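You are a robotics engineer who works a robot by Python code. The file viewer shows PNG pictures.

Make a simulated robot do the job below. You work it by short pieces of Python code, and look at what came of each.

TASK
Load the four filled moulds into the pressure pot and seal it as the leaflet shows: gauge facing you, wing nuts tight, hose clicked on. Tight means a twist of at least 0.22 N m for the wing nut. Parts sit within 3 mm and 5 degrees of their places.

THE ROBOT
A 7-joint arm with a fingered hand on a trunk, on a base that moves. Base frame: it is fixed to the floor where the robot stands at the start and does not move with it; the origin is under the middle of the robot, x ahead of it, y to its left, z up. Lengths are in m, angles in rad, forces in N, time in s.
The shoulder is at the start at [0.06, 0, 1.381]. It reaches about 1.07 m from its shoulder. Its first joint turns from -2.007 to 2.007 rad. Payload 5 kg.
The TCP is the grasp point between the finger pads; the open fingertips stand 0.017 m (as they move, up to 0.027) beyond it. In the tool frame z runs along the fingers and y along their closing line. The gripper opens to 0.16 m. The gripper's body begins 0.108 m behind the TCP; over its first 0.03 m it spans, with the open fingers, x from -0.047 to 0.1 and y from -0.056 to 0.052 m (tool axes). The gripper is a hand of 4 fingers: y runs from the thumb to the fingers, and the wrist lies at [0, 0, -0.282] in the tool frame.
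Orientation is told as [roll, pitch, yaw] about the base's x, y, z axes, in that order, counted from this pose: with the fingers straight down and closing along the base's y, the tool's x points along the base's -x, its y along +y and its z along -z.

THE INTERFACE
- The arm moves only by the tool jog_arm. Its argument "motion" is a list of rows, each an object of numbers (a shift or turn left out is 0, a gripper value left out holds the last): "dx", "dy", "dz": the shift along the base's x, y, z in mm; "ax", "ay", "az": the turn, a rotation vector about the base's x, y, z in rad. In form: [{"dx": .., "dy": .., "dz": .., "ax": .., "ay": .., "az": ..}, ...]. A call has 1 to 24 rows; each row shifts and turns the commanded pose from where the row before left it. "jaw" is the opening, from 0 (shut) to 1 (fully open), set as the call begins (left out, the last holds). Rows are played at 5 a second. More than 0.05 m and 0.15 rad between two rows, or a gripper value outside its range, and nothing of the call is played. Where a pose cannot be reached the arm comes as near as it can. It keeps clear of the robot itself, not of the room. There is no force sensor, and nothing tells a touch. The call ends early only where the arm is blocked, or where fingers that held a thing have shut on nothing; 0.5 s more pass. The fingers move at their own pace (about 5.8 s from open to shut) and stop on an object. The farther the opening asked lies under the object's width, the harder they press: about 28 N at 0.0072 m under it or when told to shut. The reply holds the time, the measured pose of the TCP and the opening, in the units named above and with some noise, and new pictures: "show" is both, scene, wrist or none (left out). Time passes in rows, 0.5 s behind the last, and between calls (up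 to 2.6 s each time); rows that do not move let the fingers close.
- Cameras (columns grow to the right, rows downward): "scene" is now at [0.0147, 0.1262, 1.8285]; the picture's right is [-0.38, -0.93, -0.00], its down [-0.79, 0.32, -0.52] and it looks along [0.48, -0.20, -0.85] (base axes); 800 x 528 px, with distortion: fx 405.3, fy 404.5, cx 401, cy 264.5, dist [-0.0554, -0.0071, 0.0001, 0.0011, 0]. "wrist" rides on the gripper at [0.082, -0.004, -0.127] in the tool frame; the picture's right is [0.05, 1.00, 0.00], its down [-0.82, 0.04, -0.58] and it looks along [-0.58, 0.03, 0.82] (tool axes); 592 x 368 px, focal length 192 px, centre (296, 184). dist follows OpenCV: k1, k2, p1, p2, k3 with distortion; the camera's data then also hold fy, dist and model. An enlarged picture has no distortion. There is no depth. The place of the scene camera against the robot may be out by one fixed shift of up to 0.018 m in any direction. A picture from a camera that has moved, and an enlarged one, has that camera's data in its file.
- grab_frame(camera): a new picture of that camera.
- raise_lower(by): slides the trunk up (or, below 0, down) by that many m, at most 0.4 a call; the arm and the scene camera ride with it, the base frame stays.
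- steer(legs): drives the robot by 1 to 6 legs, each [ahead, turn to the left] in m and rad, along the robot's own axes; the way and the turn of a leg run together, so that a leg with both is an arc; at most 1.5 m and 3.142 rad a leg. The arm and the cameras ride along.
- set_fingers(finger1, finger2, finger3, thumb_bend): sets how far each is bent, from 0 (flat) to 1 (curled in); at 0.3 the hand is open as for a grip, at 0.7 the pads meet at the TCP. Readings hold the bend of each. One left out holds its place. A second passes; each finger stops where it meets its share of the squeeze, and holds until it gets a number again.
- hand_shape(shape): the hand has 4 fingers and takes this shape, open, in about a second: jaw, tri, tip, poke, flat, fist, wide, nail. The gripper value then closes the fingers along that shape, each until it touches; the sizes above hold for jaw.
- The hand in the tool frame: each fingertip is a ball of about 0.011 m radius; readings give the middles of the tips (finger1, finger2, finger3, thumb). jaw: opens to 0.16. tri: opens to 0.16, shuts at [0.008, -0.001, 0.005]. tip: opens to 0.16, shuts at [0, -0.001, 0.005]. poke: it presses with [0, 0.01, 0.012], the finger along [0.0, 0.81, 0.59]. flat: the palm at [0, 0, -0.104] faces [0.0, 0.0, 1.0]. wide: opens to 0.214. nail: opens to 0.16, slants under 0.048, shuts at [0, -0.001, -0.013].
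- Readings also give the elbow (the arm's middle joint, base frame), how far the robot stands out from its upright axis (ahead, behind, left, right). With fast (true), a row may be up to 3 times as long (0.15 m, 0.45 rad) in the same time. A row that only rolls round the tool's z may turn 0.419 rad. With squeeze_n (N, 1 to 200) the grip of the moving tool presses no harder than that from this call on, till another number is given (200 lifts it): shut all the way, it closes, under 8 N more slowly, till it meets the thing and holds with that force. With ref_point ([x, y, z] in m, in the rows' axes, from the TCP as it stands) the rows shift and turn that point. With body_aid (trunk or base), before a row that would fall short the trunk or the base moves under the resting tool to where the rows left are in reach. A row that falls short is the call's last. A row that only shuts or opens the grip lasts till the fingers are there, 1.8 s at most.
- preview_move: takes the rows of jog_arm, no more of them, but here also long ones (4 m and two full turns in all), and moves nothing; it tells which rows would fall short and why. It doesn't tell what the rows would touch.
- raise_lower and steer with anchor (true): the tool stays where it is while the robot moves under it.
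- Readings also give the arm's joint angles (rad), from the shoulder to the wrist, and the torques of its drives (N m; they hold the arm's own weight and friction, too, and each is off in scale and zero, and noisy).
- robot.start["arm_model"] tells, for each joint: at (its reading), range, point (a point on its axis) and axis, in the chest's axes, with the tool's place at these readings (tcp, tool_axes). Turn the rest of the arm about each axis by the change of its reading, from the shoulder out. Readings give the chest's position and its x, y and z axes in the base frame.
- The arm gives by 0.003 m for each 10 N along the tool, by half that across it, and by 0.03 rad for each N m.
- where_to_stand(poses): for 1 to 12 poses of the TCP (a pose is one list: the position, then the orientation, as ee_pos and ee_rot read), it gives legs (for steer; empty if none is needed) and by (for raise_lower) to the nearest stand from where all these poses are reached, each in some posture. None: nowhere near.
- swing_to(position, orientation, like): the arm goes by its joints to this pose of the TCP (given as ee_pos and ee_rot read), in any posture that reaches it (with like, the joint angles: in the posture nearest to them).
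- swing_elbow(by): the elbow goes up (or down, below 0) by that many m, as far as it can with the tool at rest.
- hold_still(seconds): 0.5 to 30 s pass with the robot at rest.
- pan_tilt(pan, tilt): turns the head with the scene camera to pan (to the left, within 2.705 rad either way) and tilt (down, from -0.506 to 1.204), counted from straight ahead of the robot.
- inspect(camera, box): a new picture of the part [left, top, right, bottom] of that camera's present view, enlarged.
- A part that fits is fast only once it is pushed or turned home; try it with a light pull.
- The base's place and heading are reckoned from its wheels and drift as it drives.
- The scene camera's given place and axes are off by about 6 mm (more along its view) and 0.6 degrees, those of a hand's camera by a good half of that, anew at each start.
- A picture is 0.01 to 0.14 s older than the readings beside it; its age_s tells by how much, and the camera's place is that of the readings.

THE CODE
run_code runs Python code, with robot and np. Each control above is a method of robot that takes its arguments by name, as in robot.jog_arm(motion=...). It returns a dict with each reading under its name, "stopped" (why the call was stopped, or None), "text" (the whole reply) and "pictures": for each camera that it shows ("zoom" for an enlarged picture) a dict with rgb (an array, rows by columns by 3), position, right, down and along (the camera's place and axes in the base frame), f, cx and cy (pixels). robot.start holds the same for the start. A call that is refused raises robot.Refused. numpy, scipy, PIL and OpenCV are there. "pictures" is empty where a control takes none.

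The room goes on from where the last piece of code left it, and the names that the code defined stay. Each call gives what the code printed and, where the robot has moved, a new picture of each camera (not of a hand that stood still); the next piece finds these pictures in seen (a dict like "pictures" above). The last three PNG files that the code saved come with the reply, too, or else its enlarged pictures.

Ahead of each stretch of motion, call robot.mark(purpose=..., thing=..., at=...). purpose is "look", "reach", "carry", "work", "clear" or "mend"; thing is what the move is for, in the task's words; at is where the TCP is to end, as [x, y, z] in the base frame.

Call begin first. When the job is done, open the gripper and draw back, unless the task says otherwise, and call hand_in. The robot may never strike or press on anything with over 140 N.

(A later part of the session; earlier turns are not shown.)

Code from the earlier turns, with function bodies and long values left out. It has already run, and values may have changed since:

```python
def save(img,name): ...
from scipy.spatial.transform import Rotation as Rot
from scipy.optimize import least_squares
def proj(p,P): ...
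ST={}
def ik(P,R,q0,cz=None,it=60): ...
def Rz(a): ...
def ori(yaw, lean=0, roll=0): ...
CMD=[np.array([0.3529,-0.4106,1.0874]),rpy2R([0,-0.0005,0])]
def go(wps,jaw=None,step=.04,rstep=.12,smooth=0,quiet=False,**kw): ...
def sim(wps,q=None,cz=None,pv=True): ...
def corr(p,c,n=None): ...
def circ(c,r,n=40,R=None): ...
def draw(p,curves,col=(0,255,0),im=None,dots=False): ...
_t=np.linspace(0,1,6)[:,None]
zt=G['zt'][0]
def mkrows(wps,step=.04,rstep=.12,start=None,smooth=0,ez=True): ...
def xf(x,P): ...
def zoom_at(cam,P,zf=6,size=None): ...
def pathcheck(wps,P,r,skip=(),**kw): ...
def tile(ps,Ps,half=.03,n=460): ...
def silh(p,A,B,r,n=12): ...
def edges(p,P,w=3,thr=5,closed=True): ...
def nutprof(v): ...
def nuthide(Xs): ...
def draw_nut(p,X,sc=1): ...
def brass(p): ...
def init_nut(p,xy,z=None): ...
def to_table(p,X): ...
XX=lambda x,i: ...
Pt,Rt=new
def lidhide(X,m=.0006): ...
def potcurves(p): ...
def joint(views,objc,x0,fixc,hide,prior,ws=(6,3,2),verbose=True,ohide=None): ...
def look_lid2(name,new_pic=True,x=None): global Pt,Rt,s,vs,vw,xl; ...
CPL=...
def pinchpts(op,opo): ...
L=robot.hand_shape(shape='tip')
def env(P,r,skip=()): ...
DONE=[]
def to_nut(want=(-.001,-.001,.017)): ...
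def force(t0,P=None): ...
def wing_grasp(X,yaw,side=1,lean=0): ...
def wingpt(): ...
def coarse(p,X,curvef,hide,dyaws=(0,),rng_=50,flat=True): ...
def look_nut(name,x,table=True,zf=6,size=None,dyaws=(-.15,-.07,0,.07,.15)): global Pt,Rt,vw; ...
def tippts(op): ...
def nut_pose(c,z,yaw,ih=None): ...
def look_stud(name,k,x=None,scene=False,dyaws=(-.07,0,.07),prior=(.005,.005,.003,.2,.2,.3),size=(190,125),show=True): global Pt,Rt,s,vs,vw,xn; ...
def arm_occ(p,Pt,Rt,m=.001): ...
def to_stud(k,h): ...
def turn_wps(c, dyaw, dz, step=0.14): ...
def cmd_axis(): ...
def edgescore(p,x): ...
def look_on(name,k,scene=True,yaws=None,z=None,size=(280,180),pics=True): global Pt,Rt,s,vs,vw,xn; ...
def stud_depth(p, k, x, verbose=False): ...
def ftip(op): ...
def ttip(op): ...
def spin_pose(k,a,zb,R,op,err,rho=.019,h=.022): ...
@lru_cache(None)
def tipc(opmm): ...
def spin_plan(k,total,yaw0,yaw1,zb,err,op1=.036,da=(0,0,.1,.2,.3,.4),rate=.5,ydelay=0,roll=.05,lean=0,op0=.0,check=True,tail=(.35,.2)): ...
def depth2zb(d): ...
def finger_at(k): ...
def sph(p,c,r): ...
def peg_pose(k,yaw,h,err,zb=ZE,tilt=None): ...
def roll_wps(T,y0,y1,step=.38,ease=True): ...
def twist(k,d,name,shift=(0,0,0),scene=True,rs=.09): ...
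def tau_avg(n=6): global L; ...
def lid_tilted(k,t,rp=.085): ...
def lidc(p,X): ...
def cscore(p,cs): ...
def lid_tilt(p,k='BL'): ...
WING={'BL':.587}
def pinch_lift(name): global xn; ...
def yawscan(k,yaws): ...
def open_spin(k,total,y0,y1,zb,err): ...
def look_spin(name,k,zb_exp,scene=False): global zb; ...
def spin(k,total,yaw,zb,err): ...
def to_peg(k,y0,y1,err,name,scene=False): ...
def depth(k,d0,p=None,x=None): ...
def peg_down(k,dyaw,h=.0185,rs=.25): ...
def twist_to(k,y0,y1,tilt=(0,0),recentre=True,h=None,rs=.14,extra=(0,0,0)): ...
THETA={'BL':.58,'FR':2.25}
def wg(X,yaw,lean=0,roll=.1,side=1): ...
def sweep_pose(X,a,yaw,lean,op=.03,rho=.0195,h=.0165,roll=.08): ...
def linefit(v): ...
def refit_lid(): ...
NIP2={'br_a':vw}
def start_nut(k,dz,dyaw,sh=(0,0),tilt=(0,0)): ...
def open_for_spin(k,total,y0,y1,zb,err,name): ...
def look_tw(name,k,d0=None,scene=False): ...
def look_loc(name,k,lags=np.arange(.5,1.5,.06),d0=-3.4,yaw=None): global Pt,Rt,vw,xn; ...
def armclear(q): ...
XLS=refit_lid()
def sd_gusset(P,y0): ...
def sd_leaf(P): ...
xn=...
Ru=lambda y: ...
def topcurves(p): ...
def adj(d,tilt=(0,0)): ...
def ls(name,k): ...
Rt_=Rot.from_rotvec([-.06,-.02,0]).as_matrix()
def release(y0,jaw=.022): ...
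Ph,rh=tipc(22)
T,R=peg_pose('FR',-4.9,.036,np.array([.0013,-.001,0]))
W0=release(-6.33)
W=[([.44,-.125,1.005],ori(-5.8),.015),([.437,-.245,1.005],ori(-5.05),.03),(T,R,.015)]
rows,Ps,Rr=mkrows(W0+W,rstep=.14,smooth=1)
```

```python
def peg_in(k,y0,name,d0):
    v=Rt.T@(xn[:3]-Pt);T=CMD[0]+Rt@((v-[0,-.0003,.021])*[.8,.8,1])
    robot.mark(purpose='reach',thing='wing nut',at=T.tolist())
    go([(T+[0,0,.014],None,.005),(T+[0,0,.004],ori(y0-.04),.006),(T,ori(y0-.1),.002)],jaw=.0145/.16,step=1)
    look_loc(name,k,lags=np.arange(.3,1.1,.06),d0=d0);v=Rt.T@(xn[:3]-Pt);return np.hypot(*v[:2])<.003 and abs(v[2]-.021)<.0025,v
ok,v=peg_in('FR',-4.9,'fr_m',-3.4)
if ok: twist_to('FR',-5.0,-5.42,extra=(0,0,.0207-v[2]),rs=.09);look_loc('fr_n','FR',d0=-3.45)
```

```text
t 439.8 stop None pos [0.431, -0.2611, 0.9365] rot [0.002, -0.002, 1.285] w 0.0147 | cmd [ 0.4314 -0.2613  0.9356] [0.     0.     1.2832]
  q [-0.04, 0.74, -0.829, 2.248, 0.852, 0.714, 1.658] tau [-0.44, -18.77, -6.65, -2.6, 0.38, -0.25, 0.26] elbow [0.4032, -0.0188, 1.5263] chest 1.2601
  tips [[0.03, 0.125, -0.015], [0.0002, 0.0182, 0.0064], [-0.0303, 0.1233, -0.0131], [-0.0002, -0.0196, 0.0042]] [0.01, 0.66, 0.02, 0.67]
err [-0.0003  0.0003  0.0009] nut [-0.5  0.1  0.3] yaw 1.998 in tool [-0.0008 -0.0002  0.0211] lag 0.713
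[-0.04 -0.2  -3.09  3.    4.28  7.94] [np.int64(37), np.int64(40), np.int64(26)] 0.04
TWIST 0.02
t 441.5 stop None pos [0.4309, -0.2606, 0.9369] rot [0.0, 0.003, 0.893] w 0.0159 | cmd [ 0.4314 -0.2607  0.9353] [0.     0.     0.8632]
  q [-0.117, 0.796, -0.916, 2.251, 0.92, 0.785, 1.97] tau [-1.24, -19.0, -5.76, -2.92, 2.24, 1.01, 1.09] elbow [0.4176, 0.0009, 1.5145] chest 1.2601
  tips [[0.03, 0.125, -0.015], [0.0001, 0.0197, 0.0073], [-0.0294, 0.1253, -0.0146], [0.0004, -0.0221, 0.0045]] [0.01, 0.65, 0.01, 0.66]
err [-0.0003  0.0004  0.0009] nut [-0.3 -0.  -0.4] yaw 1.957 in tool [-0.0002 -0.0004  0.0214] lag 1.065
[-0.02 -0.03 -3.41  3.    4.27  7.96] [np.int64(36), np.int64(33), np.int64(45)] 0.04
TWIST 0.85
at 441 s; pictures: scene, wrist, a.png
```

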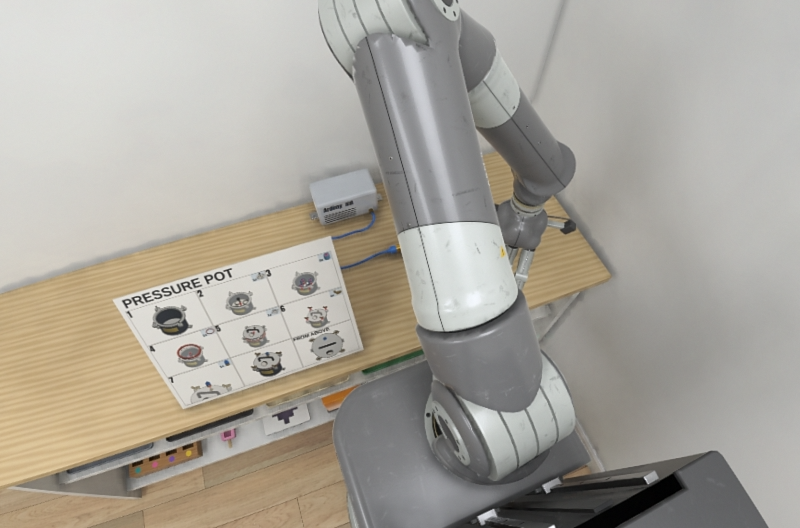

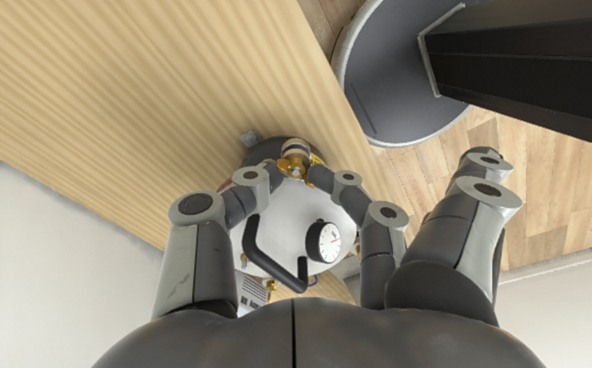

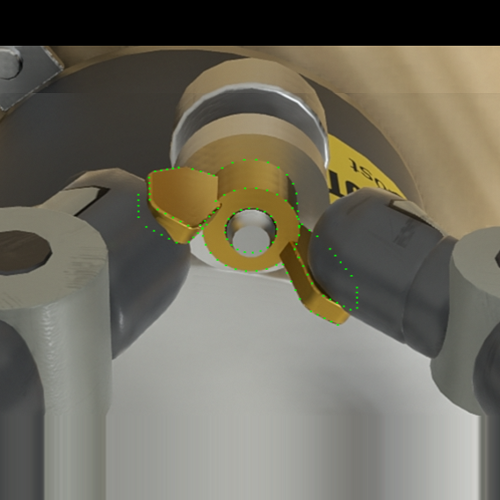

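```python
WING['FR']=1.98;T,R=peg_pose('BL',0.,.036,np.array([-.0003,-.0012,.0005]))
W0=release(-5.42);W=[([.437,-.255,1.015],ori(-4.7),.02),([.5,-.195,1.03],ori(-2.7),.04),([.578,-.122,1.015],ori(-.4),.04),(T+[0,0,.015],R,.015),(T,R,.008)]
rows,Ps,Rr=mkrows(W0+W,rstep=.29,smooth=1);print(len(rows),[env(Ph@R_.T+T_,rh,('studFR','earFR','pot'))[0] for T_,R_ in zip(Ps,Rr)]);sim(W0[-1:]+W,pv=False)
go(W0,jaw=.021/.16,rstep=.14,step=1)
robot.mark(purpose='reach',thing='wing nut',at=(T-[0,0,.021]).tolist())
go(W,rstep=.29,smooth=1,fast=True)
look_loc('bl_y','BL',lags=np.arange(.3,1.,.06),d0=-3.1)
```

```text
30 [(38, 'gauge'), (41, 'gauge'), (42, 'handle'), (39, 'handle'), (40, 'handle'), (41, 'handle'), (42, 'handle'), (44, 'handle'), (44, 'handle'), (47, 'handle'), (51, 'handle'), (49, 'handle'), (47, 'handle'), (47, 'handle'), (48, 'handle'), (49, 'handle'), (48, 'handle'), (48, 'handle'), (49, 'handle'), (46, 'handle'), (43, 'handle'), (42, 'handle'), (42, 'handle'), (45, 'handle'), (51, 'handle'), (56, 'handle'), (46, 'studBL'), (32, 'studBL'), (19, 'studBL'), (10, 'studBL'), (3, 'studBL')]
[ 0.4314 -0.2607  0.9653] q [-0.12  0.7  -0.93  2.25  0.77  0.79  1.81] err 0.0000 elbow [0.39  0.001 1.54 ]
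[ 0.437 -0.255  1.015] q [-0.17  0.55 -0.97  2.25  0.52  0.81  1.6 ] err 0.0000 elbow [0.343 0.006 1.578]
[ 0.5   -0.195  1.03 ] q [ 0.05  0.38 -0.47  2.18  0.1   0.74  0.21] err 0.0000 elbow [ 0.296 -0.027  1.606]
[ 0.578 -0.122  1.015] q [ 0.35  0.46  0.1   2.04 -0.27  0.74 -1.56] err 0.0000 elbow [ 0.317 -0.067  1.589]
[ 0.5838 -0.1157  0.9717] q [ 0.4   0.57  0.18  2.03 -0.35  0.65 -1.83] err 0.0000 elbow [ 0.344 -0.086  1.566]
[ 0.5838 -0.1157  0.9567] q [ 0.39  0.6   0.17  2.03 -0.35  0.61 -1.81] err 0.0000 elbow [ 0.353 -0.089  1.558]
t 443.4 stop None pos [0.4302, -0.261, 0.9664] rot [-0.001, 0.0, 1.162] w 0.022 | cmd [ 0.4314 -0.2607  0.9653] [0.     0.     1.1632]
  q [-0.126, 0.7, -0.939, 2.26, 0.777, 0.787, 1.803] tau [-0.17, -16.91, -6.68, -3.62, 0.16, -0.06, 0.27] elbow [0.391, 0.0035, 1.5417] chest 1.2601
  tips [[0.03, 0.125, -0.015], [0.0, 0.0212, 0.0065], [-0.0294, 0.1253, -0.0146], [-0.0008, -0.0232, 0.0041]] [0.01, 0.65, 0.01, 0.64]
t 448.4 stop None pos [0.585, -0.1157, 0.959] rot [0.005, 0.004, 0.001] w 0.0221 | cmd [ 0.5838 -0.1157  0.9567] [0. 0. 0.]
  q [0.4, 0.597, 0.18, 2.026, -0.354, 0.625, -1.813] tau [0.42, -23.29, 4.51, -6.17, 0.53, -0.24, 0.21] elbow [0.3524, -0.0904, 1.5598] chest 1.2601
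  tips [[0.03, 0.125, -0.015], [0.0, 0.0212, 0.0065], [-0.0294, 0.1253, -0.0146], [-0.0008, -0.0232, 0.0041]] [0.01, 0.65, 0.01, 0.64]
err [0.0015 0.0011 0.0025] nut [-0.5  0.5  1.3] yaw 0.675 in tool [ 0.0021 -0.0015  0.0427] lag 0.676
[-0.02 -0.04 -3.09  2.99  4.04  7.95] [np.int64(40), np.int64(38), np.int64(49)] 0.04
TWIST -0.04
at 448 s; pictures: scene, wrist, a.png
```

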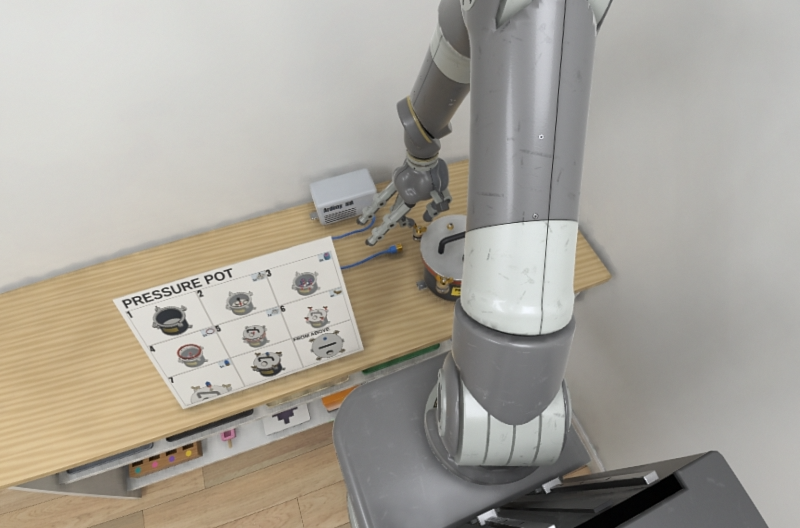

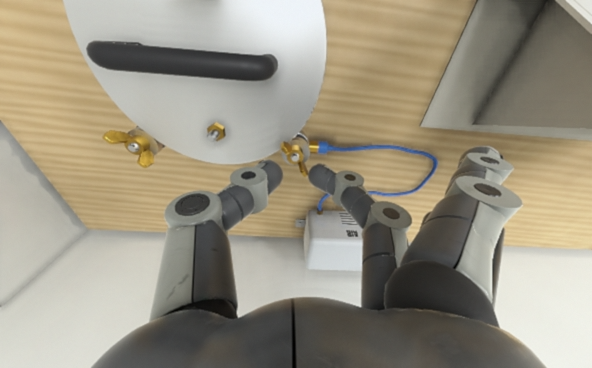

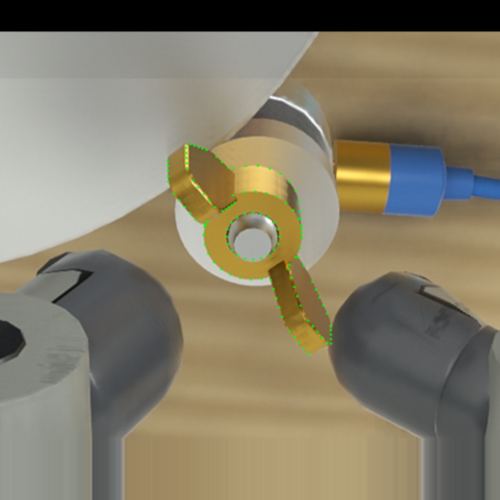

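```python
NIP2['bl_y']=zoom_at('wrist',[.564,-.189,.925])
ok,v=peg_in('BL',0.,'bl_z',-3.1)
if ok: twist_to('BL',-.1,-1.1,extra=(0,0,.0207-v[2]));look_loc('bl_1','BL',d0=-3.25)
```

```text
t 450.0 stop None pos [0.5829, -0.1135, 0.9367] rot [0.002, 0.001, -0.101] w 0.0143 | cmd [ 0.582  -0.1166  0.935 ] [ 0.   0.  -0.1]
  q [0.372, 0.637, 0.147, 2.032, -0.326, 0.564, -1.707] tau [-0.1, -23.5, 5.36, -5.17, 0.4, 0.02, 0.22] elbow [0.3645, -0.0882, 1.5481] chest 1.2601
  tips [[0.03, 0.125, -0.015], [-0.0003, 0.0192, 0.0069], [-0.0301, 0.1199, -0.0101], [0.0001, -0.0205, 0.0052]] [0.01, 0.66, 0.05, 0.67]
err [0.0014 0.0012 0.0017] nut [ 0.4 -0.5 -0.1] yaw 0.652 in tool [-0.0007 -0.0015  0.0216] lag 0.750
[ 0.02 -0.02 -3.14  3.01  4.3   7.98] [np.int64(40), np.int64(37), np.int64(41)] 0.04
TWIST -0.02
t 454.5 stop None pos [0.5828, -0.1167, 0.9343] rot [0.003, 0.001, -1.1] w 0.0162 | cmd [ 0.5824 -0.1174  0.934 ] [ 0.   0.  -1.1]
  q [0.18, 0.634, -0.08, 2.037, -0.03, 0.546, -0.953] tau [-0.46, -22.35, 3.25, -3.63, 0.83, 0.37, 0.31] elbow [0.3764, -0.0503, 1.546] chest 1.2601
  tips [[0.03, 0.125, -0.015], [-0.0003, 0.0192, 0.0069], [-0.0304, 0.1255, -0.015], [0.0002, -0.0193, 0.0039]] [0.01, 0.66, 0.02, 0.66]
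err [0.0001 0.0025 0.0002] nut [-0.4  1.1 -0.5] yaw -0.148 in tool [-0.0006  0.0003  0.0196] lag 0.952
[-0.04  0.   -3.24  3.    4.29  7.97] [np.int64(39), np.int64(37), np.int64(37)] 0.03
TWIST 0.07
at 454 s; pictures: scene, wrist, a.png
```

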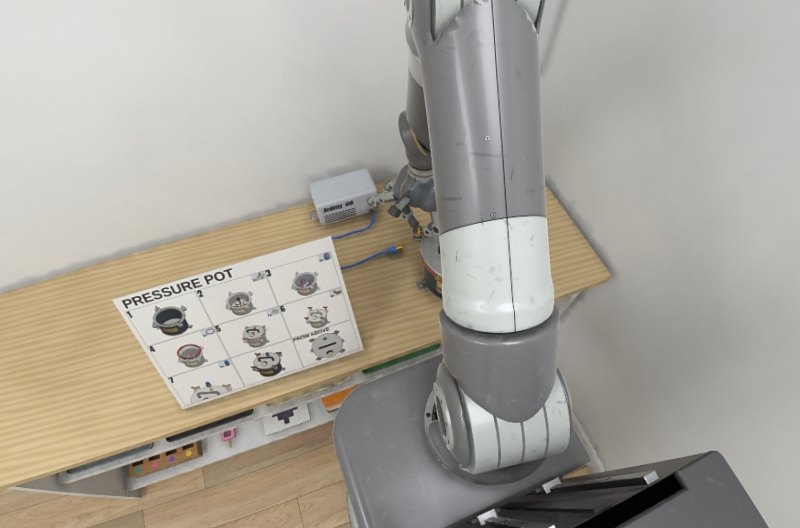

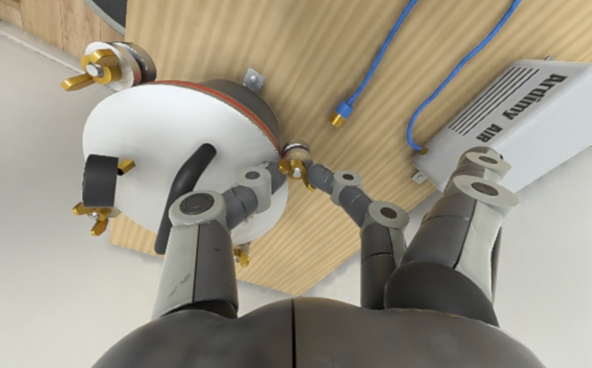

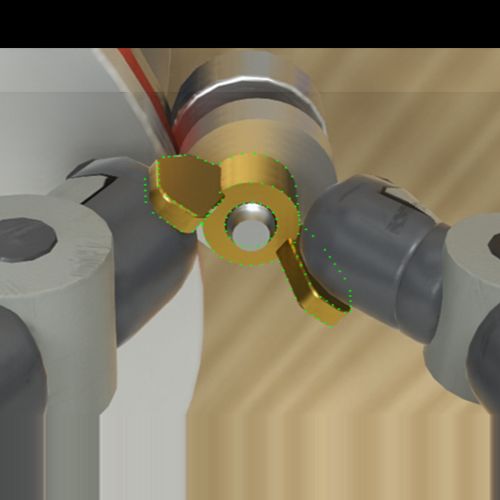

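```python
twist_to('BL',-1.1,-1.72,extra=(0,0,.0005));look_loc('bl_2','BL',d0=-3.35)
```

```text
t 456.0 stop None pos [0.5818, -0.1177, 0.936] rot [-0.002, 0.006, -1.709] w 0.0151 | cmd [ 0.5829 -0.1176  0.9345] [ 0.    0.   -1.72]
  q [0.038, 0.653, -0.248, 2.028, 0.176, 0.581, -0.534] tau [-1.56, -23.74, 1.38, -5.99, 1.82, -0.04, 0.71] elbow [0.3889, -0.0221, 1.5464] chest 1.2605
  tips [[0.03, 0.125, -0.015], [-0.0003, 0.0192, 0.0069], [-0.0304, 0.1255, -0.015], [-0.0006, -0.022, 0.0048]] [0.01, 0.66, 0.02, 0.66]
err [0.0008 0.0011 0.0005] nut [-0.6 -0.4 -0.3] yaw -0.709 in tool [-0.0005 -0.0007  0.0201] lag 0.999
[-0.02  0.07 -3.3   2.99  4.3   7.97] [np.int64(40), np.int64(35), np.int64(46)] 0.04
TWIST 0.46
at 456 s; pictures: scene, wrist, a.png
```

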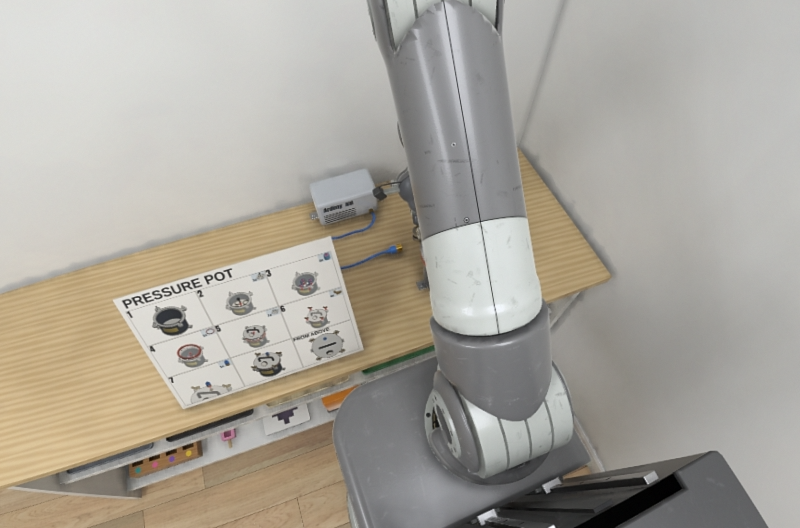

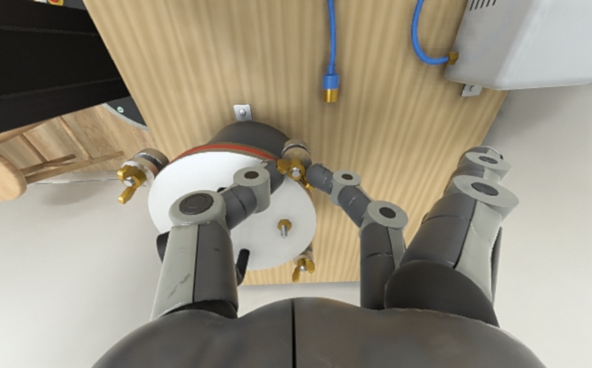

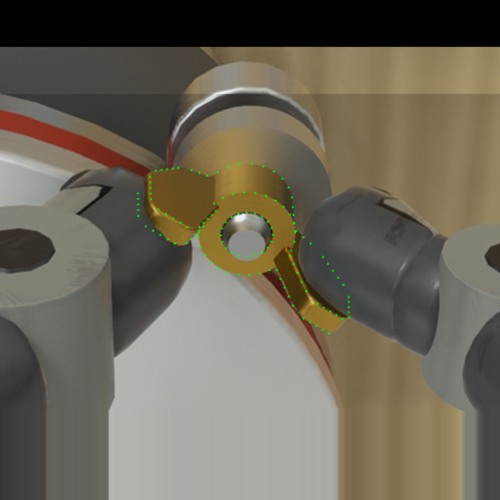

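```python
twist_to('BL',-1.72,-1.85,rs=.07);look_loc('bl_3','BL',d0=-3.4);WING['BL']=xn[5]
CPL['bl_3']=zoom_at('wrist',[.629,-.075,zt+.01])
TL=Rot.from_rotvec([-.06,-.01,0]).as_matrix();T,R=peg_pose('FL',.36,.037,np.array([.0005,-.0012,.001]),tilt=TL)
W0=release(-1.85);W=[([.57,-.105,.99],ori(-1.2),.015),([.46,-.095,.992],TL@ori(.1),.03),(T+[0,.002,.012],R,.015),(T,R,.008)]
rows,Ps,Rr=mkrows(W0+W,rstep=.14,smooth=1);print(len(rows),[env(Ph@R_.T+T_,rh,('studBL','earBL','pot'))[0] for T_,R_ in zip(Ps,Rr)]);sim(W0[-1:]+W+[(T-[0,0,.022],TL@ori(-.3))])
```

```text
t 457.1 stop None pos [0.5815, -0.1177, 0.9359] rot [0.0, 0.005, -1.834] w 0.0154 | cmd [ 0.5826 -0.1178  0.9345] [ 0.    0.   -1.85]
  q [0.016, 0.654, -0.276, 2.033, 0.216, 0.579, -0.443] tau [0.41, -24.08, -0.44, -5.66, 1.64, -0.41, 0.75] elbow [0.3869, -0.0176, 1.544] chest 1.2605
  tips [[0.03, 0.125, -0.015], [-0.0003, 0.0192, 0.0069], [-0.0304, 0.1255, -0.015], [0.0007, -0.0209, 0.0039]] [0.01, 0.66, 0.02, 0.66]
err [0.0005 0.0015 0.0009] nut [-1.  -0.1  0.3] yaw -0.826 in tool [-0.0005 -0.0005  0.02  ] lag 1.007
[-0.01  0.09 -3.31  3.    4.28  7.97] [np.int64(40), np.int64(35), np.int64(39)] 0.04
TWIST 0.51
25 [(26, 'handle'), (23, 'handle'), (20, 'handle'), (18, 'handle'), (20, 'handle'), (23, 'handle'), (26, 'handle'), (29, 'handle'), (31, 'handle'), (33, 'handle'), (33, 'handle'), (29, 'handle'), (23, 'handle'), (20, 'handle'), (18, 'handle'), (19, 'handle'), (21, 'handle'), (25, 'handle'), (30, 'handle'), (36, 'handle'), (38, 'studFL'), (32, 'studFL'), (22, 'studFL'), (15, 'studFL'), (8, 'studFL'), (2, 'studFL')]
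[ 0.5826 -0.1178  0.9645] q [ 0.05  0.59 -0.24  2.03  0.09  0.64 -0.65] err 0.0000 elbow [ 0.365 -0.021  1.562]
[ 0.57  -0.105  0.99 ] q [ 0.09  0.5  -0.17  2.08 -0.02  0.66 -0.9 ] err 0.0000 elbow [ 0.338 -0.025  1.582]
[ 0.46  -0.095  0.992] q [ 0.3   0.3   0.08  2.43 -0.32  0.46 -1.82] err 0.0000 elbow [ 0.267 -0.042  1.618]
[ 0.4353 -0.1095  0.9692] q [ 0.38  0.34  0.1   2.49 -0.39  0.35 -2.02] err 0.0000 elbow [ 0.276 -0.059  1.612]
[ 0.4353 -0.1115  0.9572] q [ 0.37  0.38  0.08  2.48 -0.4   0.31 -1.99] err 0.0000 elbow [ 0.289 -0.062  1.605]
[ 0.4353 -0.1115  0.9352] q [ 0.22  0.45 -0.08  2.48 -0.15  0.22 -1.52] err 0.0000 elbow [ 0.319 -0.047  1.592]
every row is in reach
fingertips at the last pose, as now bent (base frame): [[0.444, 0.018, 0.944], [0.441, -0.093, 0.928], [0.501, 0.001, 0.945], [0.429, -0.131, 0.933]]
at 457 s; pictures: scene, wrist, a.png
```

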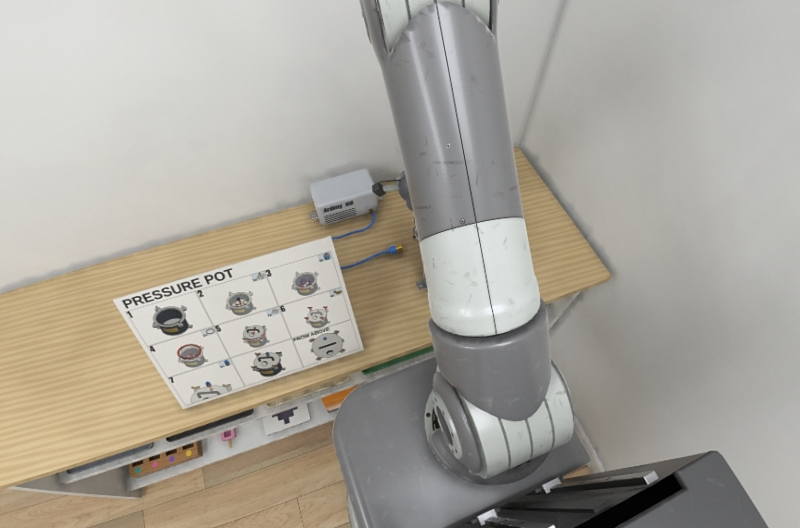

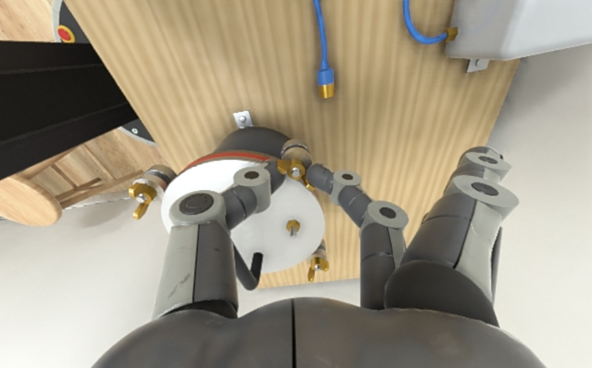

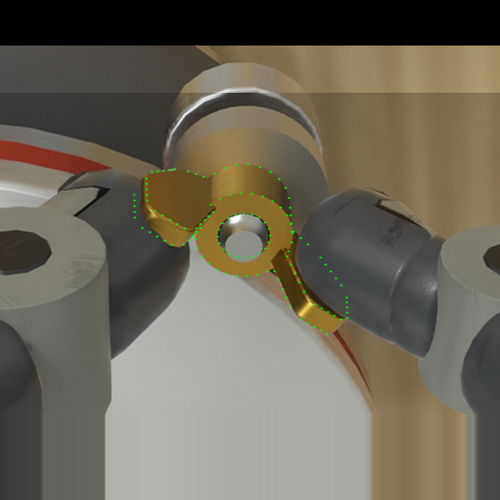

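```python
W[0]=([.57,-.1,.995],ori(-1.2),.015);W[1]=([.46,-.088,.997],TL@ori(.1),.03)
robot.mark(purpose='reach',thing='wing nut',at=(T-[0,0,.022]).tolist())
go(W0+W,jaw=.0185/.16,rstep=.14,smooth=1)
look_loc('fl_k','FL',lags=np.arange(.3,1.,.06),d0=-3.3)
```

```text
t 463.0 stop None pos [0.4345, -0.108, 0.96] rot [-0.057, 0.011, 0.361] w 0.0181 | cmd [ 0.4353 -0.1115  0.9572] [-0.0597  0.0118  0.3596]
  q [0.377, 0.374, 0.094, 2.489, -0.412, 0.314, -1.981] tau [0.17, -15.65, 3.13, -2.99, 0.56, -0.16, 0.18] elbow [0.2921, -0.0628, 1.6064] chest 1.2605
  tips [[0.03, 0.125, -0.015], [-0.0004, 0.0205, 0.0057], [-0.0304, 0.1255, -0.015], [0.0006, -0.0219, 0.0041]] [0.01, 0.65, 0.02, 0.66]
Traceback (most recent call last):
  File "code149", line 13, in with_hand
    P,r,_=hand_tips();return dict(p,occ=(P[:72]@Rt.T+Pt,r[:72]+m))
          ~~~~~~~~~^^
  File "code149", line 11, in hand_tips
    T=L['fingertips'];A=[fik(pathang(.7-(t[1]-.011)/.2,False),t[1:],False) for t in T[:3]]+[fik(pathang(.7-(-T[3][1]-.013)/.2,True),T[3][1:],True)];return handpts(A)
                                                                                            ~~~^^^^^^^^^^^^^^^^^^^^^^^^^^^^^^^^^^^^^^^^^^^^^^^^^^^
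  File "code46", line 4, in fik
    a=np.array(a,float);t0=chain(a,thumb,0)[-1,1:]
                           ~~~~~^^^^^^^^^^^
  File "code25", line 6, in chain
    p=np.vstack([M,M+np.cumsum(np.c_[sg*Ln*np.sin(c),Ln*np.cos(c)],0)]);return np.c_[np.full(4,x),p]
                   ~^~~~~~~~~~~~~~~~~~~~~~~~~~~~~~~~~~~~~~~~~~~~~~~~~
ValueError: operands could not be broadcast together with shapes (2,) (3,6)
at 463 s; pictures: scene, wrist, 2625_zoom.png, 2626_zoom.png
```

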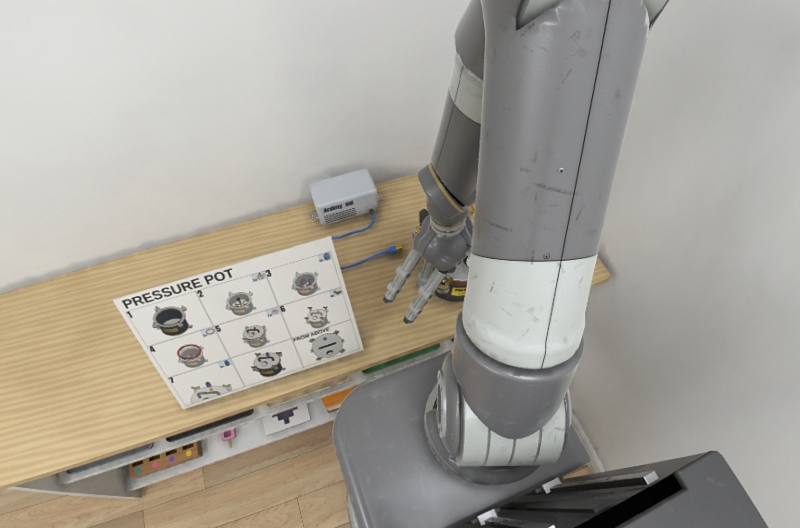

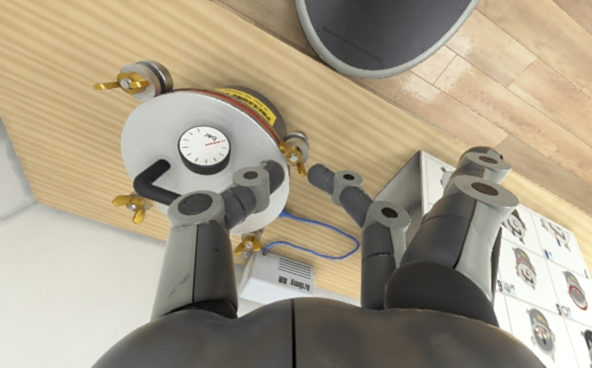

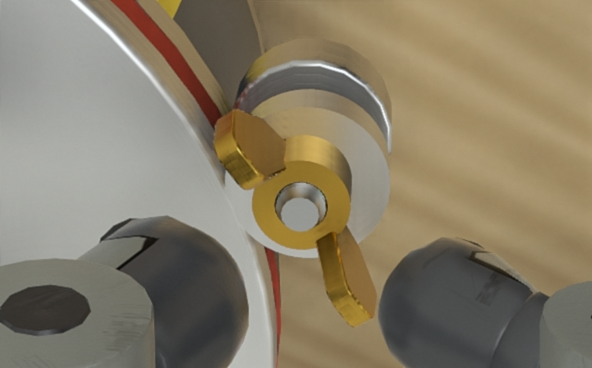

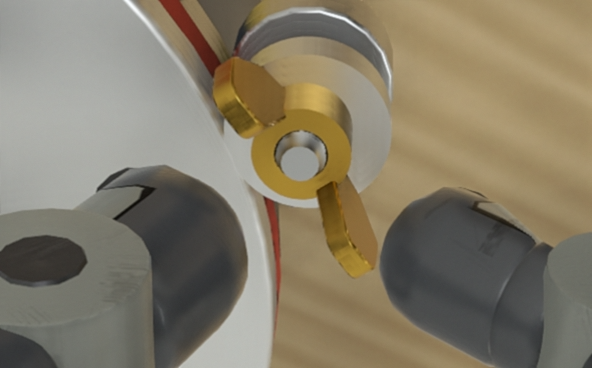

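```python
TILT_FL=TL.copy(); Pc=tipc(16)[0][54:72]; print(_t.ravel())
TL=np.array([np.linalg.norm(Pc[6*j+5]-Pc[6*j])/(_t[5,0]-_t[0,0]) for j in range(3)]);print(TL,ttip(0),ttip(.04))
look_loc('fl_k','FL',lags=np.arange(.3,1.,.06),d0=-3.3)
```

```text
[0.  0.2 0.4 0.6 0.8 1. ]
[0.0555 0.0428 0.021 ] [ 0.    -0.013  0.004] [ 0.    -0.033  0.004]
err [-0.0011  0.0035  0.0015] nut [-1.2 -0.1  0.1] yaw 1.018 in tool [ 0.0009 -0.002   0.0437] lag 0.655
[-0.11 -0.06 -3.07  2.98  4.34  7.95] [np.int64(40), np.int64(36), np.int64(47)] 0.05
TWIST -0.07
at 463 s; pictures: a.png
```

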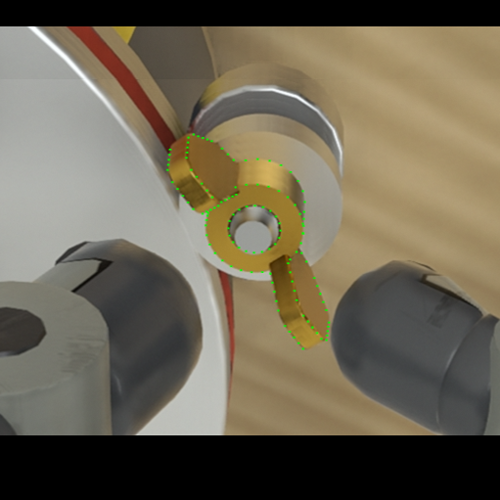

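```python
d=xf(xn,[0,0,.015])-Pt-Rt@[0,-.0003,.006];T=CMD[0]+d*[.8,.8,1];print(d)
robot.mark(purpose='reach',thing='wing nut',at=T.tolist())
go([(T+[0,0,.014],None,.005),(T+[0,0,.004],TILT_FL@ori(.33),.006),(T,TILT_FL@ori(.28),.002)],jaw=.0145/.16,step=1)
look_loc('fl_l','FL',lags=np.arange(.3,1.1,.06),d0=-3.3);v=Rt.T@(xn[:3]-Pt)
if np.hypot(*v[:2])<.0035 and abs(v[2]-.021)<.0025:
    twist_to('FL',.28,-.1,tilt=(-.06,-.01),extra=(0,0,.0207-v[2]),rs=.08);look_loc('fl_m','FL',d0=-3.35)
```

```text
[ 0.0002 -0.004  -0.0225]
t 464.6 stop None pos [0.4358, -0.1135, 0.9361] rot [-0.06, 0.01, 0.282] w 0.0151 | cmd [ 0.4354 -0.1148  0.9346] [-0.0604  0.007   0.2798]
  q [0.33, 0.447, 0.031, 2.477, -0.4, 0.237, -1.881] tau [-0.17, -17.11, 3.23, -2.43, 0.28, -0.16, 0.22] elbow [0.3132, -0.0657, 1.5928] chest 1.2605
  tips [[0.0297, 0.1227, -0.0126], [0.0001, 0.0179, 0.0064], [-0.0307, 0.1175, -0.0092], [-0.0004, -0.0203, 0.0048]] [0.02, 0.66, 0.06, 0.66]
err [0.0004 0.002  0.0026] nut [ 0.2 -0.   0.8] yaw 1.019 in tool [-0.0003  0.0013  0.0212] lag 0.735
[-0.01 -0.02 -3.31  3.01  4.3   7.98] [np.int64(40), np.int64(35), np.int64(34)] 0.04
TWIST -0.02
t 466.3 stop None pos [0.4343, -0.1124, 0.9363] rot [-0.063, -0.017, -0.092] w 0.015 | cmd [ 0.4354 -0.1142  0.9341] [-0.0587 -0.0159 -0.0995]
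  q [0.253, 0.449, -0.045, 2.478, -0.26, 0.223, -1.628] tau [0.41, -16.72, 2.62, -4.29, 0.82, -0.68, 0.51] elbow [0.3145, -0.0513, 1.5924] chest 1.2605
  tips [[0.0305, 0.1225, -0.0127], [0.0006, 0.0196, 0.0077], [-0.0306, 0.1188, -0.0103], [0.0003, -0.0221, 0.0051]] [0.02, 0.66, 0.05, 0.66]
err [-0.0014  0.001   0.0021] nut [-1.3 -0.9  1. ] yaw 0.915 in tool [-0.0001  0.001   0.0201] lag 1.008
[-0.06 -0.01 -3.31  3.    4.26  7.94] [np.int64(40), np.int64(34), np.int64(38)] 0.03
TWIST 0.27
at 466 s; pictures: scene, wrist, a.png
```

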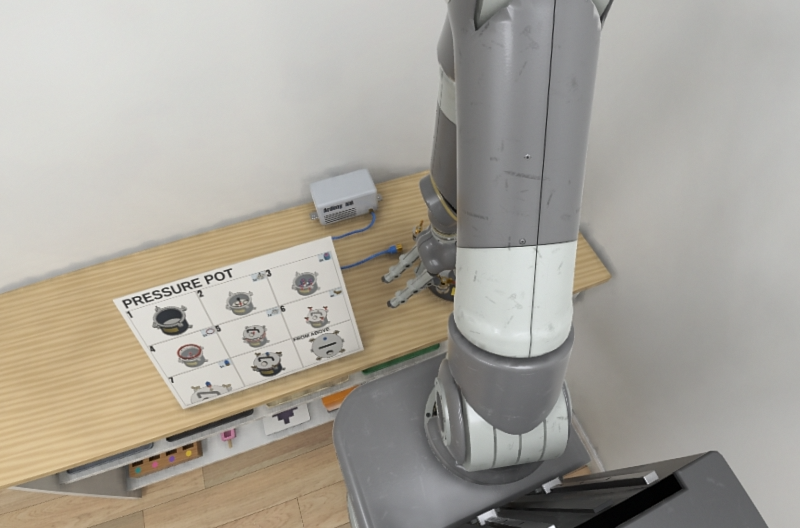

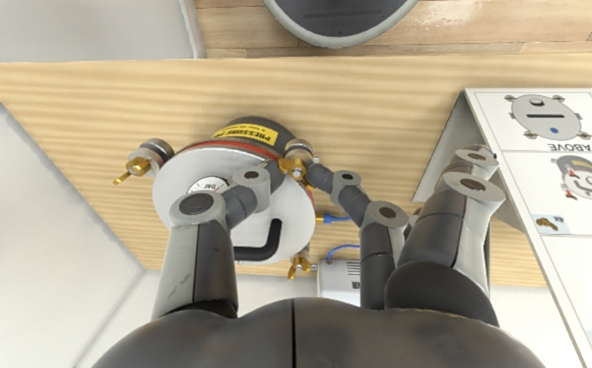

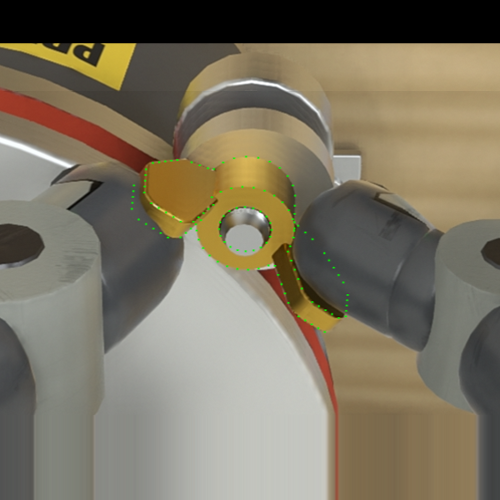

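```python
twist_to('FL',-.1,-.46,tilt=(-.06,-.01),rs=.09);look_loc('fl_n','FL',d0=-3.4)
```

```text
t 467.8 stop None pos [0.4341, -0.1127, 0.9358] rot [-0.048, -0.029, -0.444] w 0.0164 | cmd [ 0.4356 -0.114   0.9341] [-0.0493 -0.0356 -0.4591]
  q [0.216, 0.452, -0.091, 2.475, -0.12, 0.225, -1.419] tau [0.18, -16.84, 2.01, -5.29, 1.45, -1.13, 0.78] elbow [0.322, -0.0482, 1.5908] chest 1.2612
  tips [[0.0305, 0.1225, -0.0127], [0.0006, 0.0196, 0.0077], [-0.0306, 0.1188, -0.0103], [0.0, -0.0217, 0.0035]] [0.02, 0.66, 0.05, 0.66]
err [-0.0003  0.0022  0.0012] nut [ 0.3  0.4 -0. ] yaw 0.575 in tool [-0.0002  0.0008  0.0202] lag 1.019
[-0.06 -0.01 -3.34  3.    4.29  7.97] [np.int64(40), np.int64(34), np.int64(45)] 0.03
TWIST 0.54
at 468 s; pictures: scene, wrist, a.png
```

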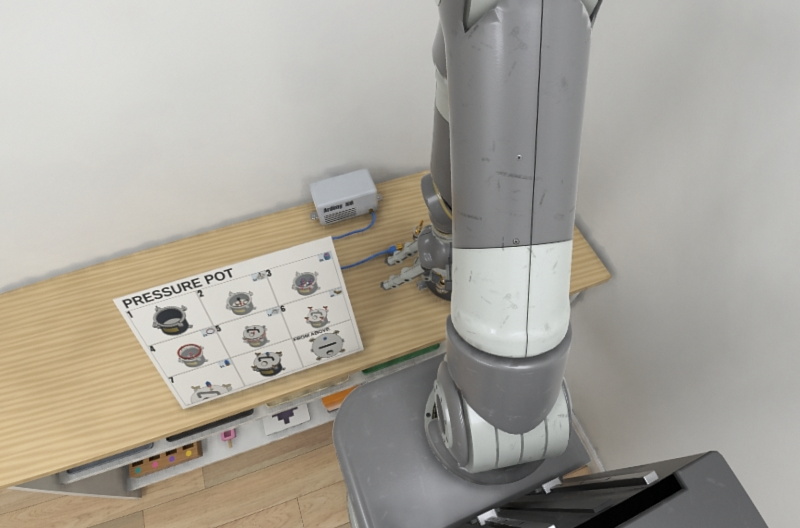

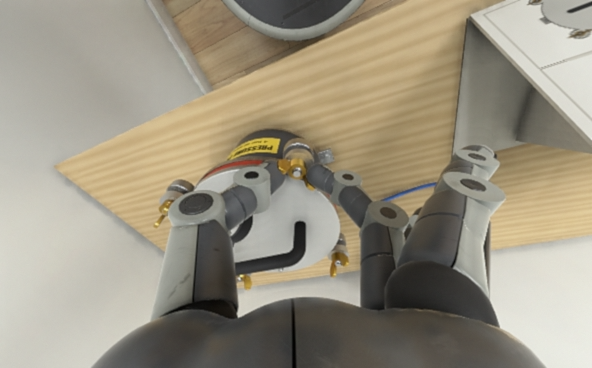

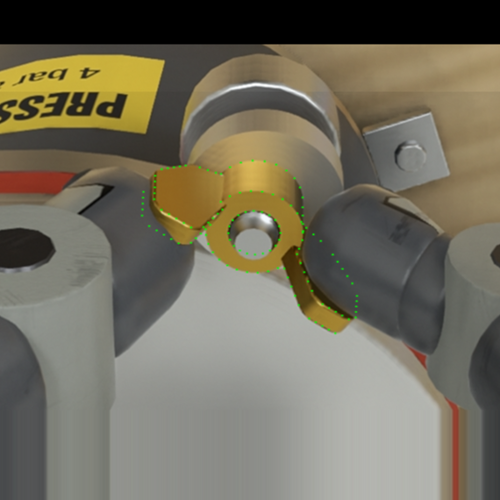

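```python
WING['FL']=.575; print(list(CPL),list(NIP2))
ks=['bl_d','bl_e','bl_f','bl_3','s4','bl_fs','n2w','l4w']
save(np.vstack([tile([CPL[k] for k in r],[[.629,-.073,zt+.01]]*4,.03,450) for r in(ks[:4],ks[4:])]),'a.png')
nv=[NIP2['br_a'],NIP2['bl_y'],NIP2['s'],ST['br_g']['v']]
save(tile(nv,[[.564,-.189,.925]]*4,.018,450),'b.png')
```

```text
['l4w', 'l4s', 't0w', 'n2w', 'n2w2', 'bl_e', 'bl_d', 'bl_f', 'bl_fs', 's4', 'bl_3'] ['br_a', 's', 'bl_y']
at 468 s; pictures: a.png, b.png
```

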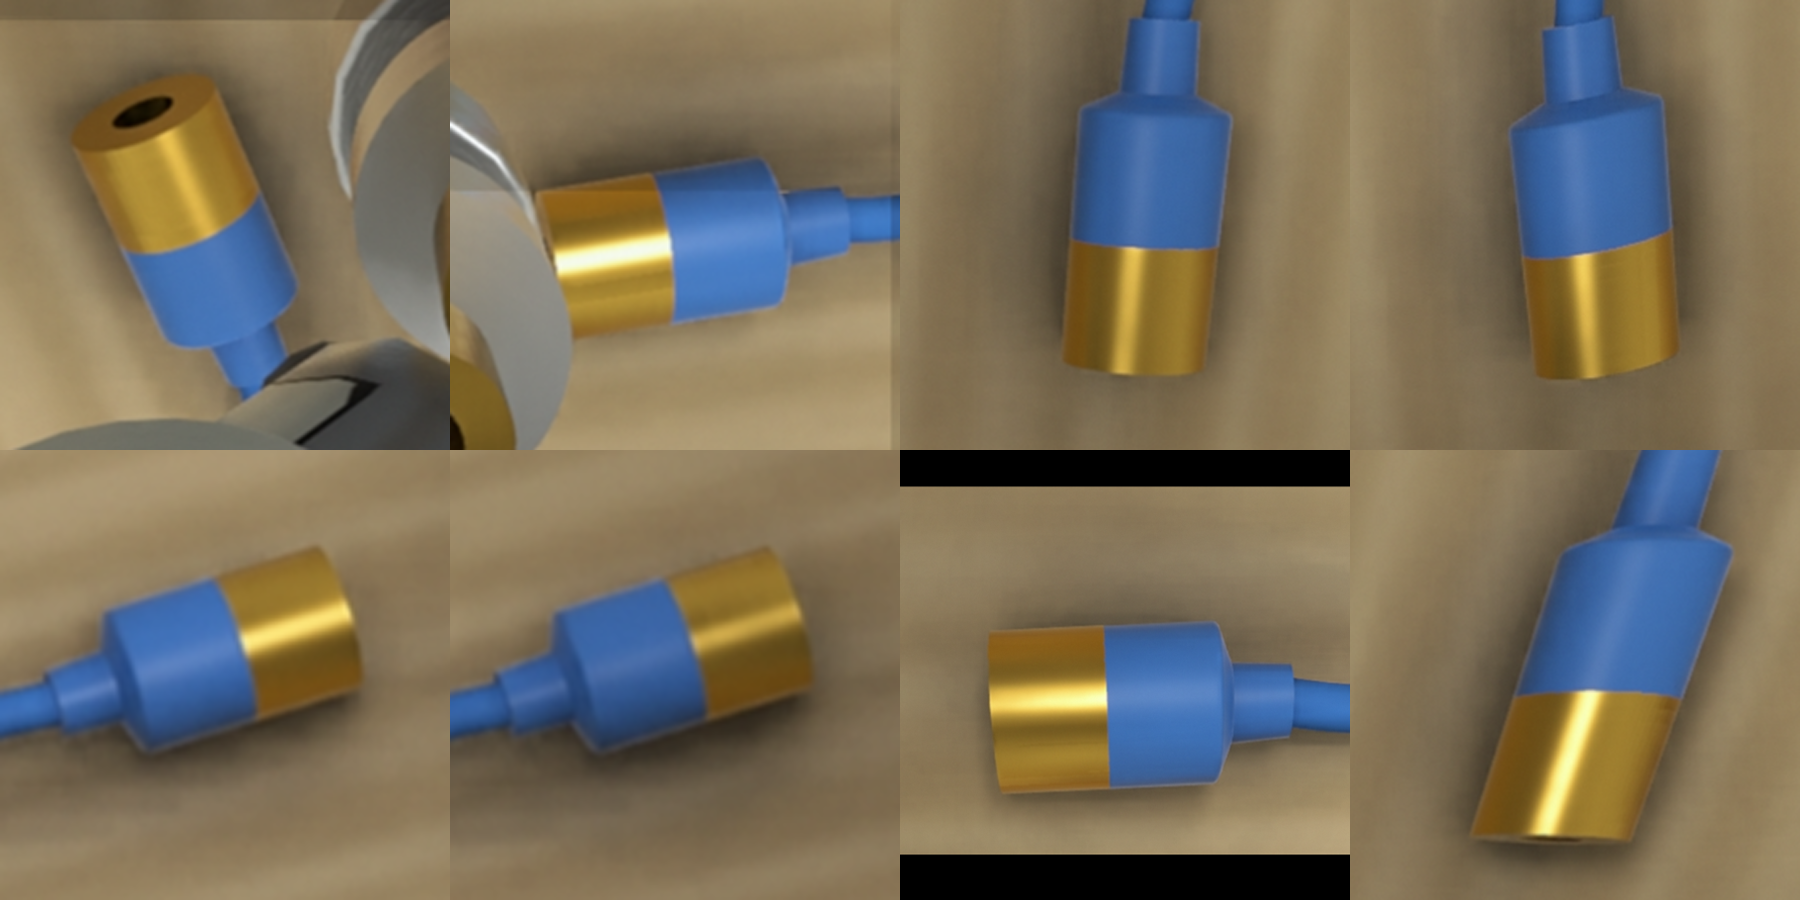

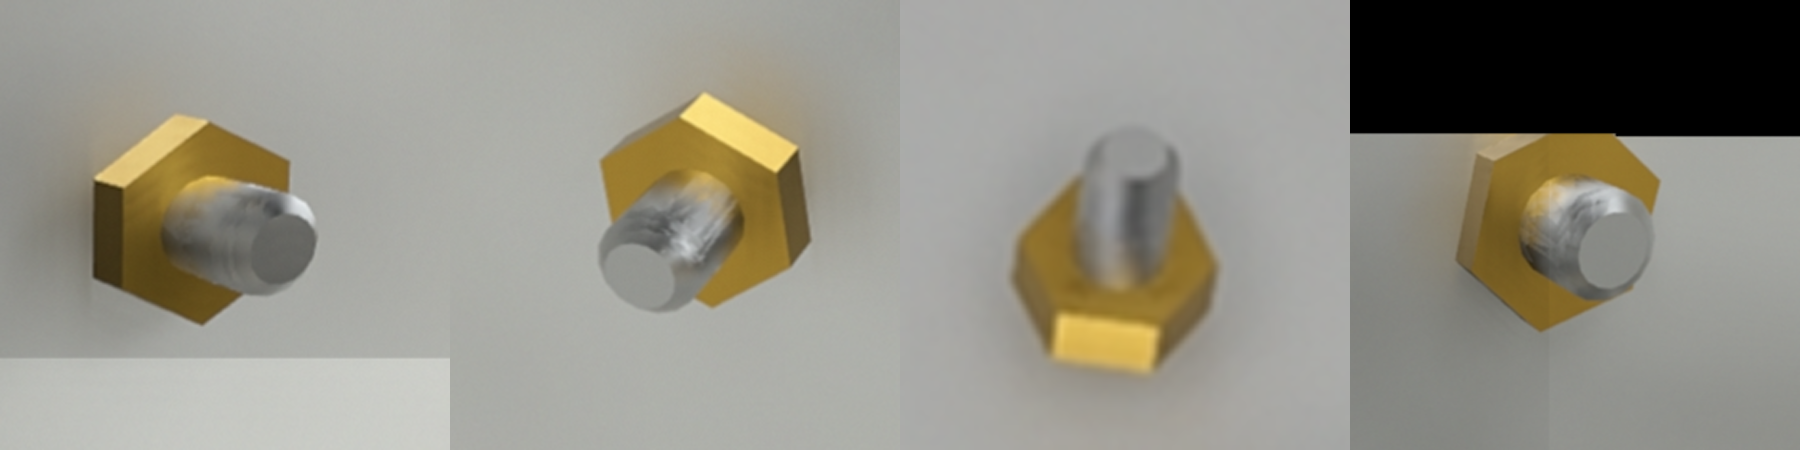

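```python
def frame(a):
    a=np.array(a,float);a/=np.linalg.norm(a);u=np.cross(a,[1,0,0] if abs(a[0])<.9 else [0,1,0]);u/=np.linalg.norm(u);return np.c_[u,np.cross(a,u),a]
def cplcurves(v,p,o,a):
    r,l1,l2,l3,rn_,l4,rho=v;a=a/np.linalg.norm(a);c=p['position']-o;u=c-a*(c@a);u/=np.linalg.norm(u);w=np.cross(a,u)
    arc=lambda l,rr,t0,t1,n:o+a*l+rr*(np.cos(np.linspace(t0,t1,n))[:,None]*u+np.sin(np.linspace(t0,t1,n))[:,None]*w)
    cs=silh(p,o+a*.001,o+a*(l2-.0015),r,20)+silh(p,o+a*(l3+.003),o+a*(l4-.001),rn_,5)+[arc(0,r,-1.35,1.35,18),arc(l1,r,-1.35,1.35,18)]
    s_=c@a/np.linalg.norm(c)
    if s_<-.12: cs+=[arc(0,r,1.8,4.48,16),arc(0,rho,0,6,20)]
    if s_>-.4: cs+=[arc(l4,rn_,-1.2,1.2,8)]
    return cs
def nipcurves(v,p):
    x,y,zt_,rt_,r,zh,rh_,ph=v;cs=[circ([x,y,zt_],rt_,20)]+silh(p,[x,y,zh+.001],[x,y,zt_-.002],r,8);A=ph+np.arange(7)*np.pi/3;H=np.c_[x+rh_*np.cos(A),y+rh_*np.sin(A),np.full(7,zh)];c=p['position'][:2]-[x,y]
    for i in range(6):
        m=(H[i]+H[i+1])[:2]/2-[x,y];f=m@c/np.linalg.norm(m)/np.linalg.norm(c);e=np.linspace(H[i],H[i+1],8)[1:-1]
        if f>-.6: cs.append(e)
        if f>.3: cs.append(np.c_[e[:,:2],np.full(6,XLS[2]+.007)])
    return cs
def fitgen(views,cf_,x0,prior,ws=(10,6,3,2),thr=5,verbose=True,cp=None):
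    z7=np.zeros(7);n=len(x0);x=np.r_[x0,np.zeros(6*len(views))];x0=x.copy();pr=np.r_[prior,np.concatenate([(cp or [.001]*3+[.002]*3) if p['cam']=='wrist' else [.0005]*3+[.0003]*3 for p in views])]
    cam=lambda x,i:corr(views[i],z7,x[n+6*i:n+6*i+6])
    for w in ws:
        Q=[cam(x,i) for i in range(len(views))];E=[[edges(dict(q,hide=h) if h else q,c,w,thr) for c,h in [(c if isinstance(c,tuple) else (c,None)) for c in cf_(x[:n],q)]] for q in Q]
        E=[[np.concatenate([e[j] for e in ee]) for j in range(3)] for ee in E]
        def f(x):
            r=[]
            for i,(ok,U,N) in enumerate(E):
                P=np.vstack([c[0] if isinstance(c,tuple) else c for c in cf_(x[:n],Q[i])])
                r.append(((proj(cam(x,i),P[ok])-U[ok])*N[ok]).sum(1) if len(P)==len(ok) else np.full(ok.sum(),9.))
            return np.r_[np.concatenate(r)/max(.6,w/5),(x-x0)/pr]
        sol=least_squares(f,x,loss='cauchy',x_scale=.001);x=sol.x
    if verbose: print('fit',x[:n],'n',[int(e[0].sum()) for e in E],'inl',(abs(sol.fun[:-len(x)])<1).sum(),'sd',np.sqrt(np.diag(np.linalg.pinv(sol.jac.T@sol.jac)))[:n])
    return x[:n],[dict(cam(x,i),n=x[n+6*i:n+6*i+6]) for i in range(len(views))]
ax_=lambda x:np.array([np.cos(x[2]),np.sin(x[2]),x[3]])
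cf=lambda x,p:cplcurves(x[4:],p,np.r_[x[:2],zt+x[4]],ax_(x))
ks=['bl_d','bl_f','bl_3','s4','n2w','l4w']
xc,V=fitgen([{a:b for a,b in CPL[k].items() if a!='hide'} for k in ks],cf,[.6285,-.091,1.55,0,.0103,.016,.031,.034,.005,.042,.0043],[.004,.004,.1,.01]+[.002]*7,ws=(14,10,6,3,2))
CP=xc[4:];CO=np.r_[xc[:2],zt+xc[4]];CA=ax_(xc)
save(np.vstack([tile([dict(p,rgb=draw(p,cf(xc,p),(0,255,0),dots=True)) for p in r],[[.629,-.073,zt+.01]]*3,.03,450) for r in(V[:3],V[3:])]),'a.png')
NV,V=fitgen([{a:b for a,b in p.items() if a!='hide'} for p in nv],nipcurves,[.5642,-.189,.9325,.0027,.004,.920,.0082,.5],[.002,.002,.002,.0005,.0005,.002,.001,.2],ws=(10,6,3,2),cp=[.0005]*3+[.001]*3)
save(tile([dict(p,rgb=draw(p,nipcurves(NV,p),(0,255,0),dots=True)) for p in V],[[.564,-.189,.925]]*4,.018,450),'b.png')
```

```text
fit [ 0.6319 -0.0904  1.5402 -0.007   0.01    0.015   0.031   0.034   0.0046  0.0399  0.004 ] n [121, 92, 94, 94, 91, 93] inl 541 sd [0.0005 0.0004 0.0015 0.0028 0.     0.     0.002  0.002  0.     0.0001 0.0001]
fit [ 0.5645 -0.1891  0.933   0.0033  0.0038  0.9209  0.0082  0.5482] n [38, 42, 59, 27] inl 107 sd [0.0003 0.     0.0002 0.     0.     0.0002 0.0001 0.    ]
at 468 s; pictures: a.png, b.png
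```

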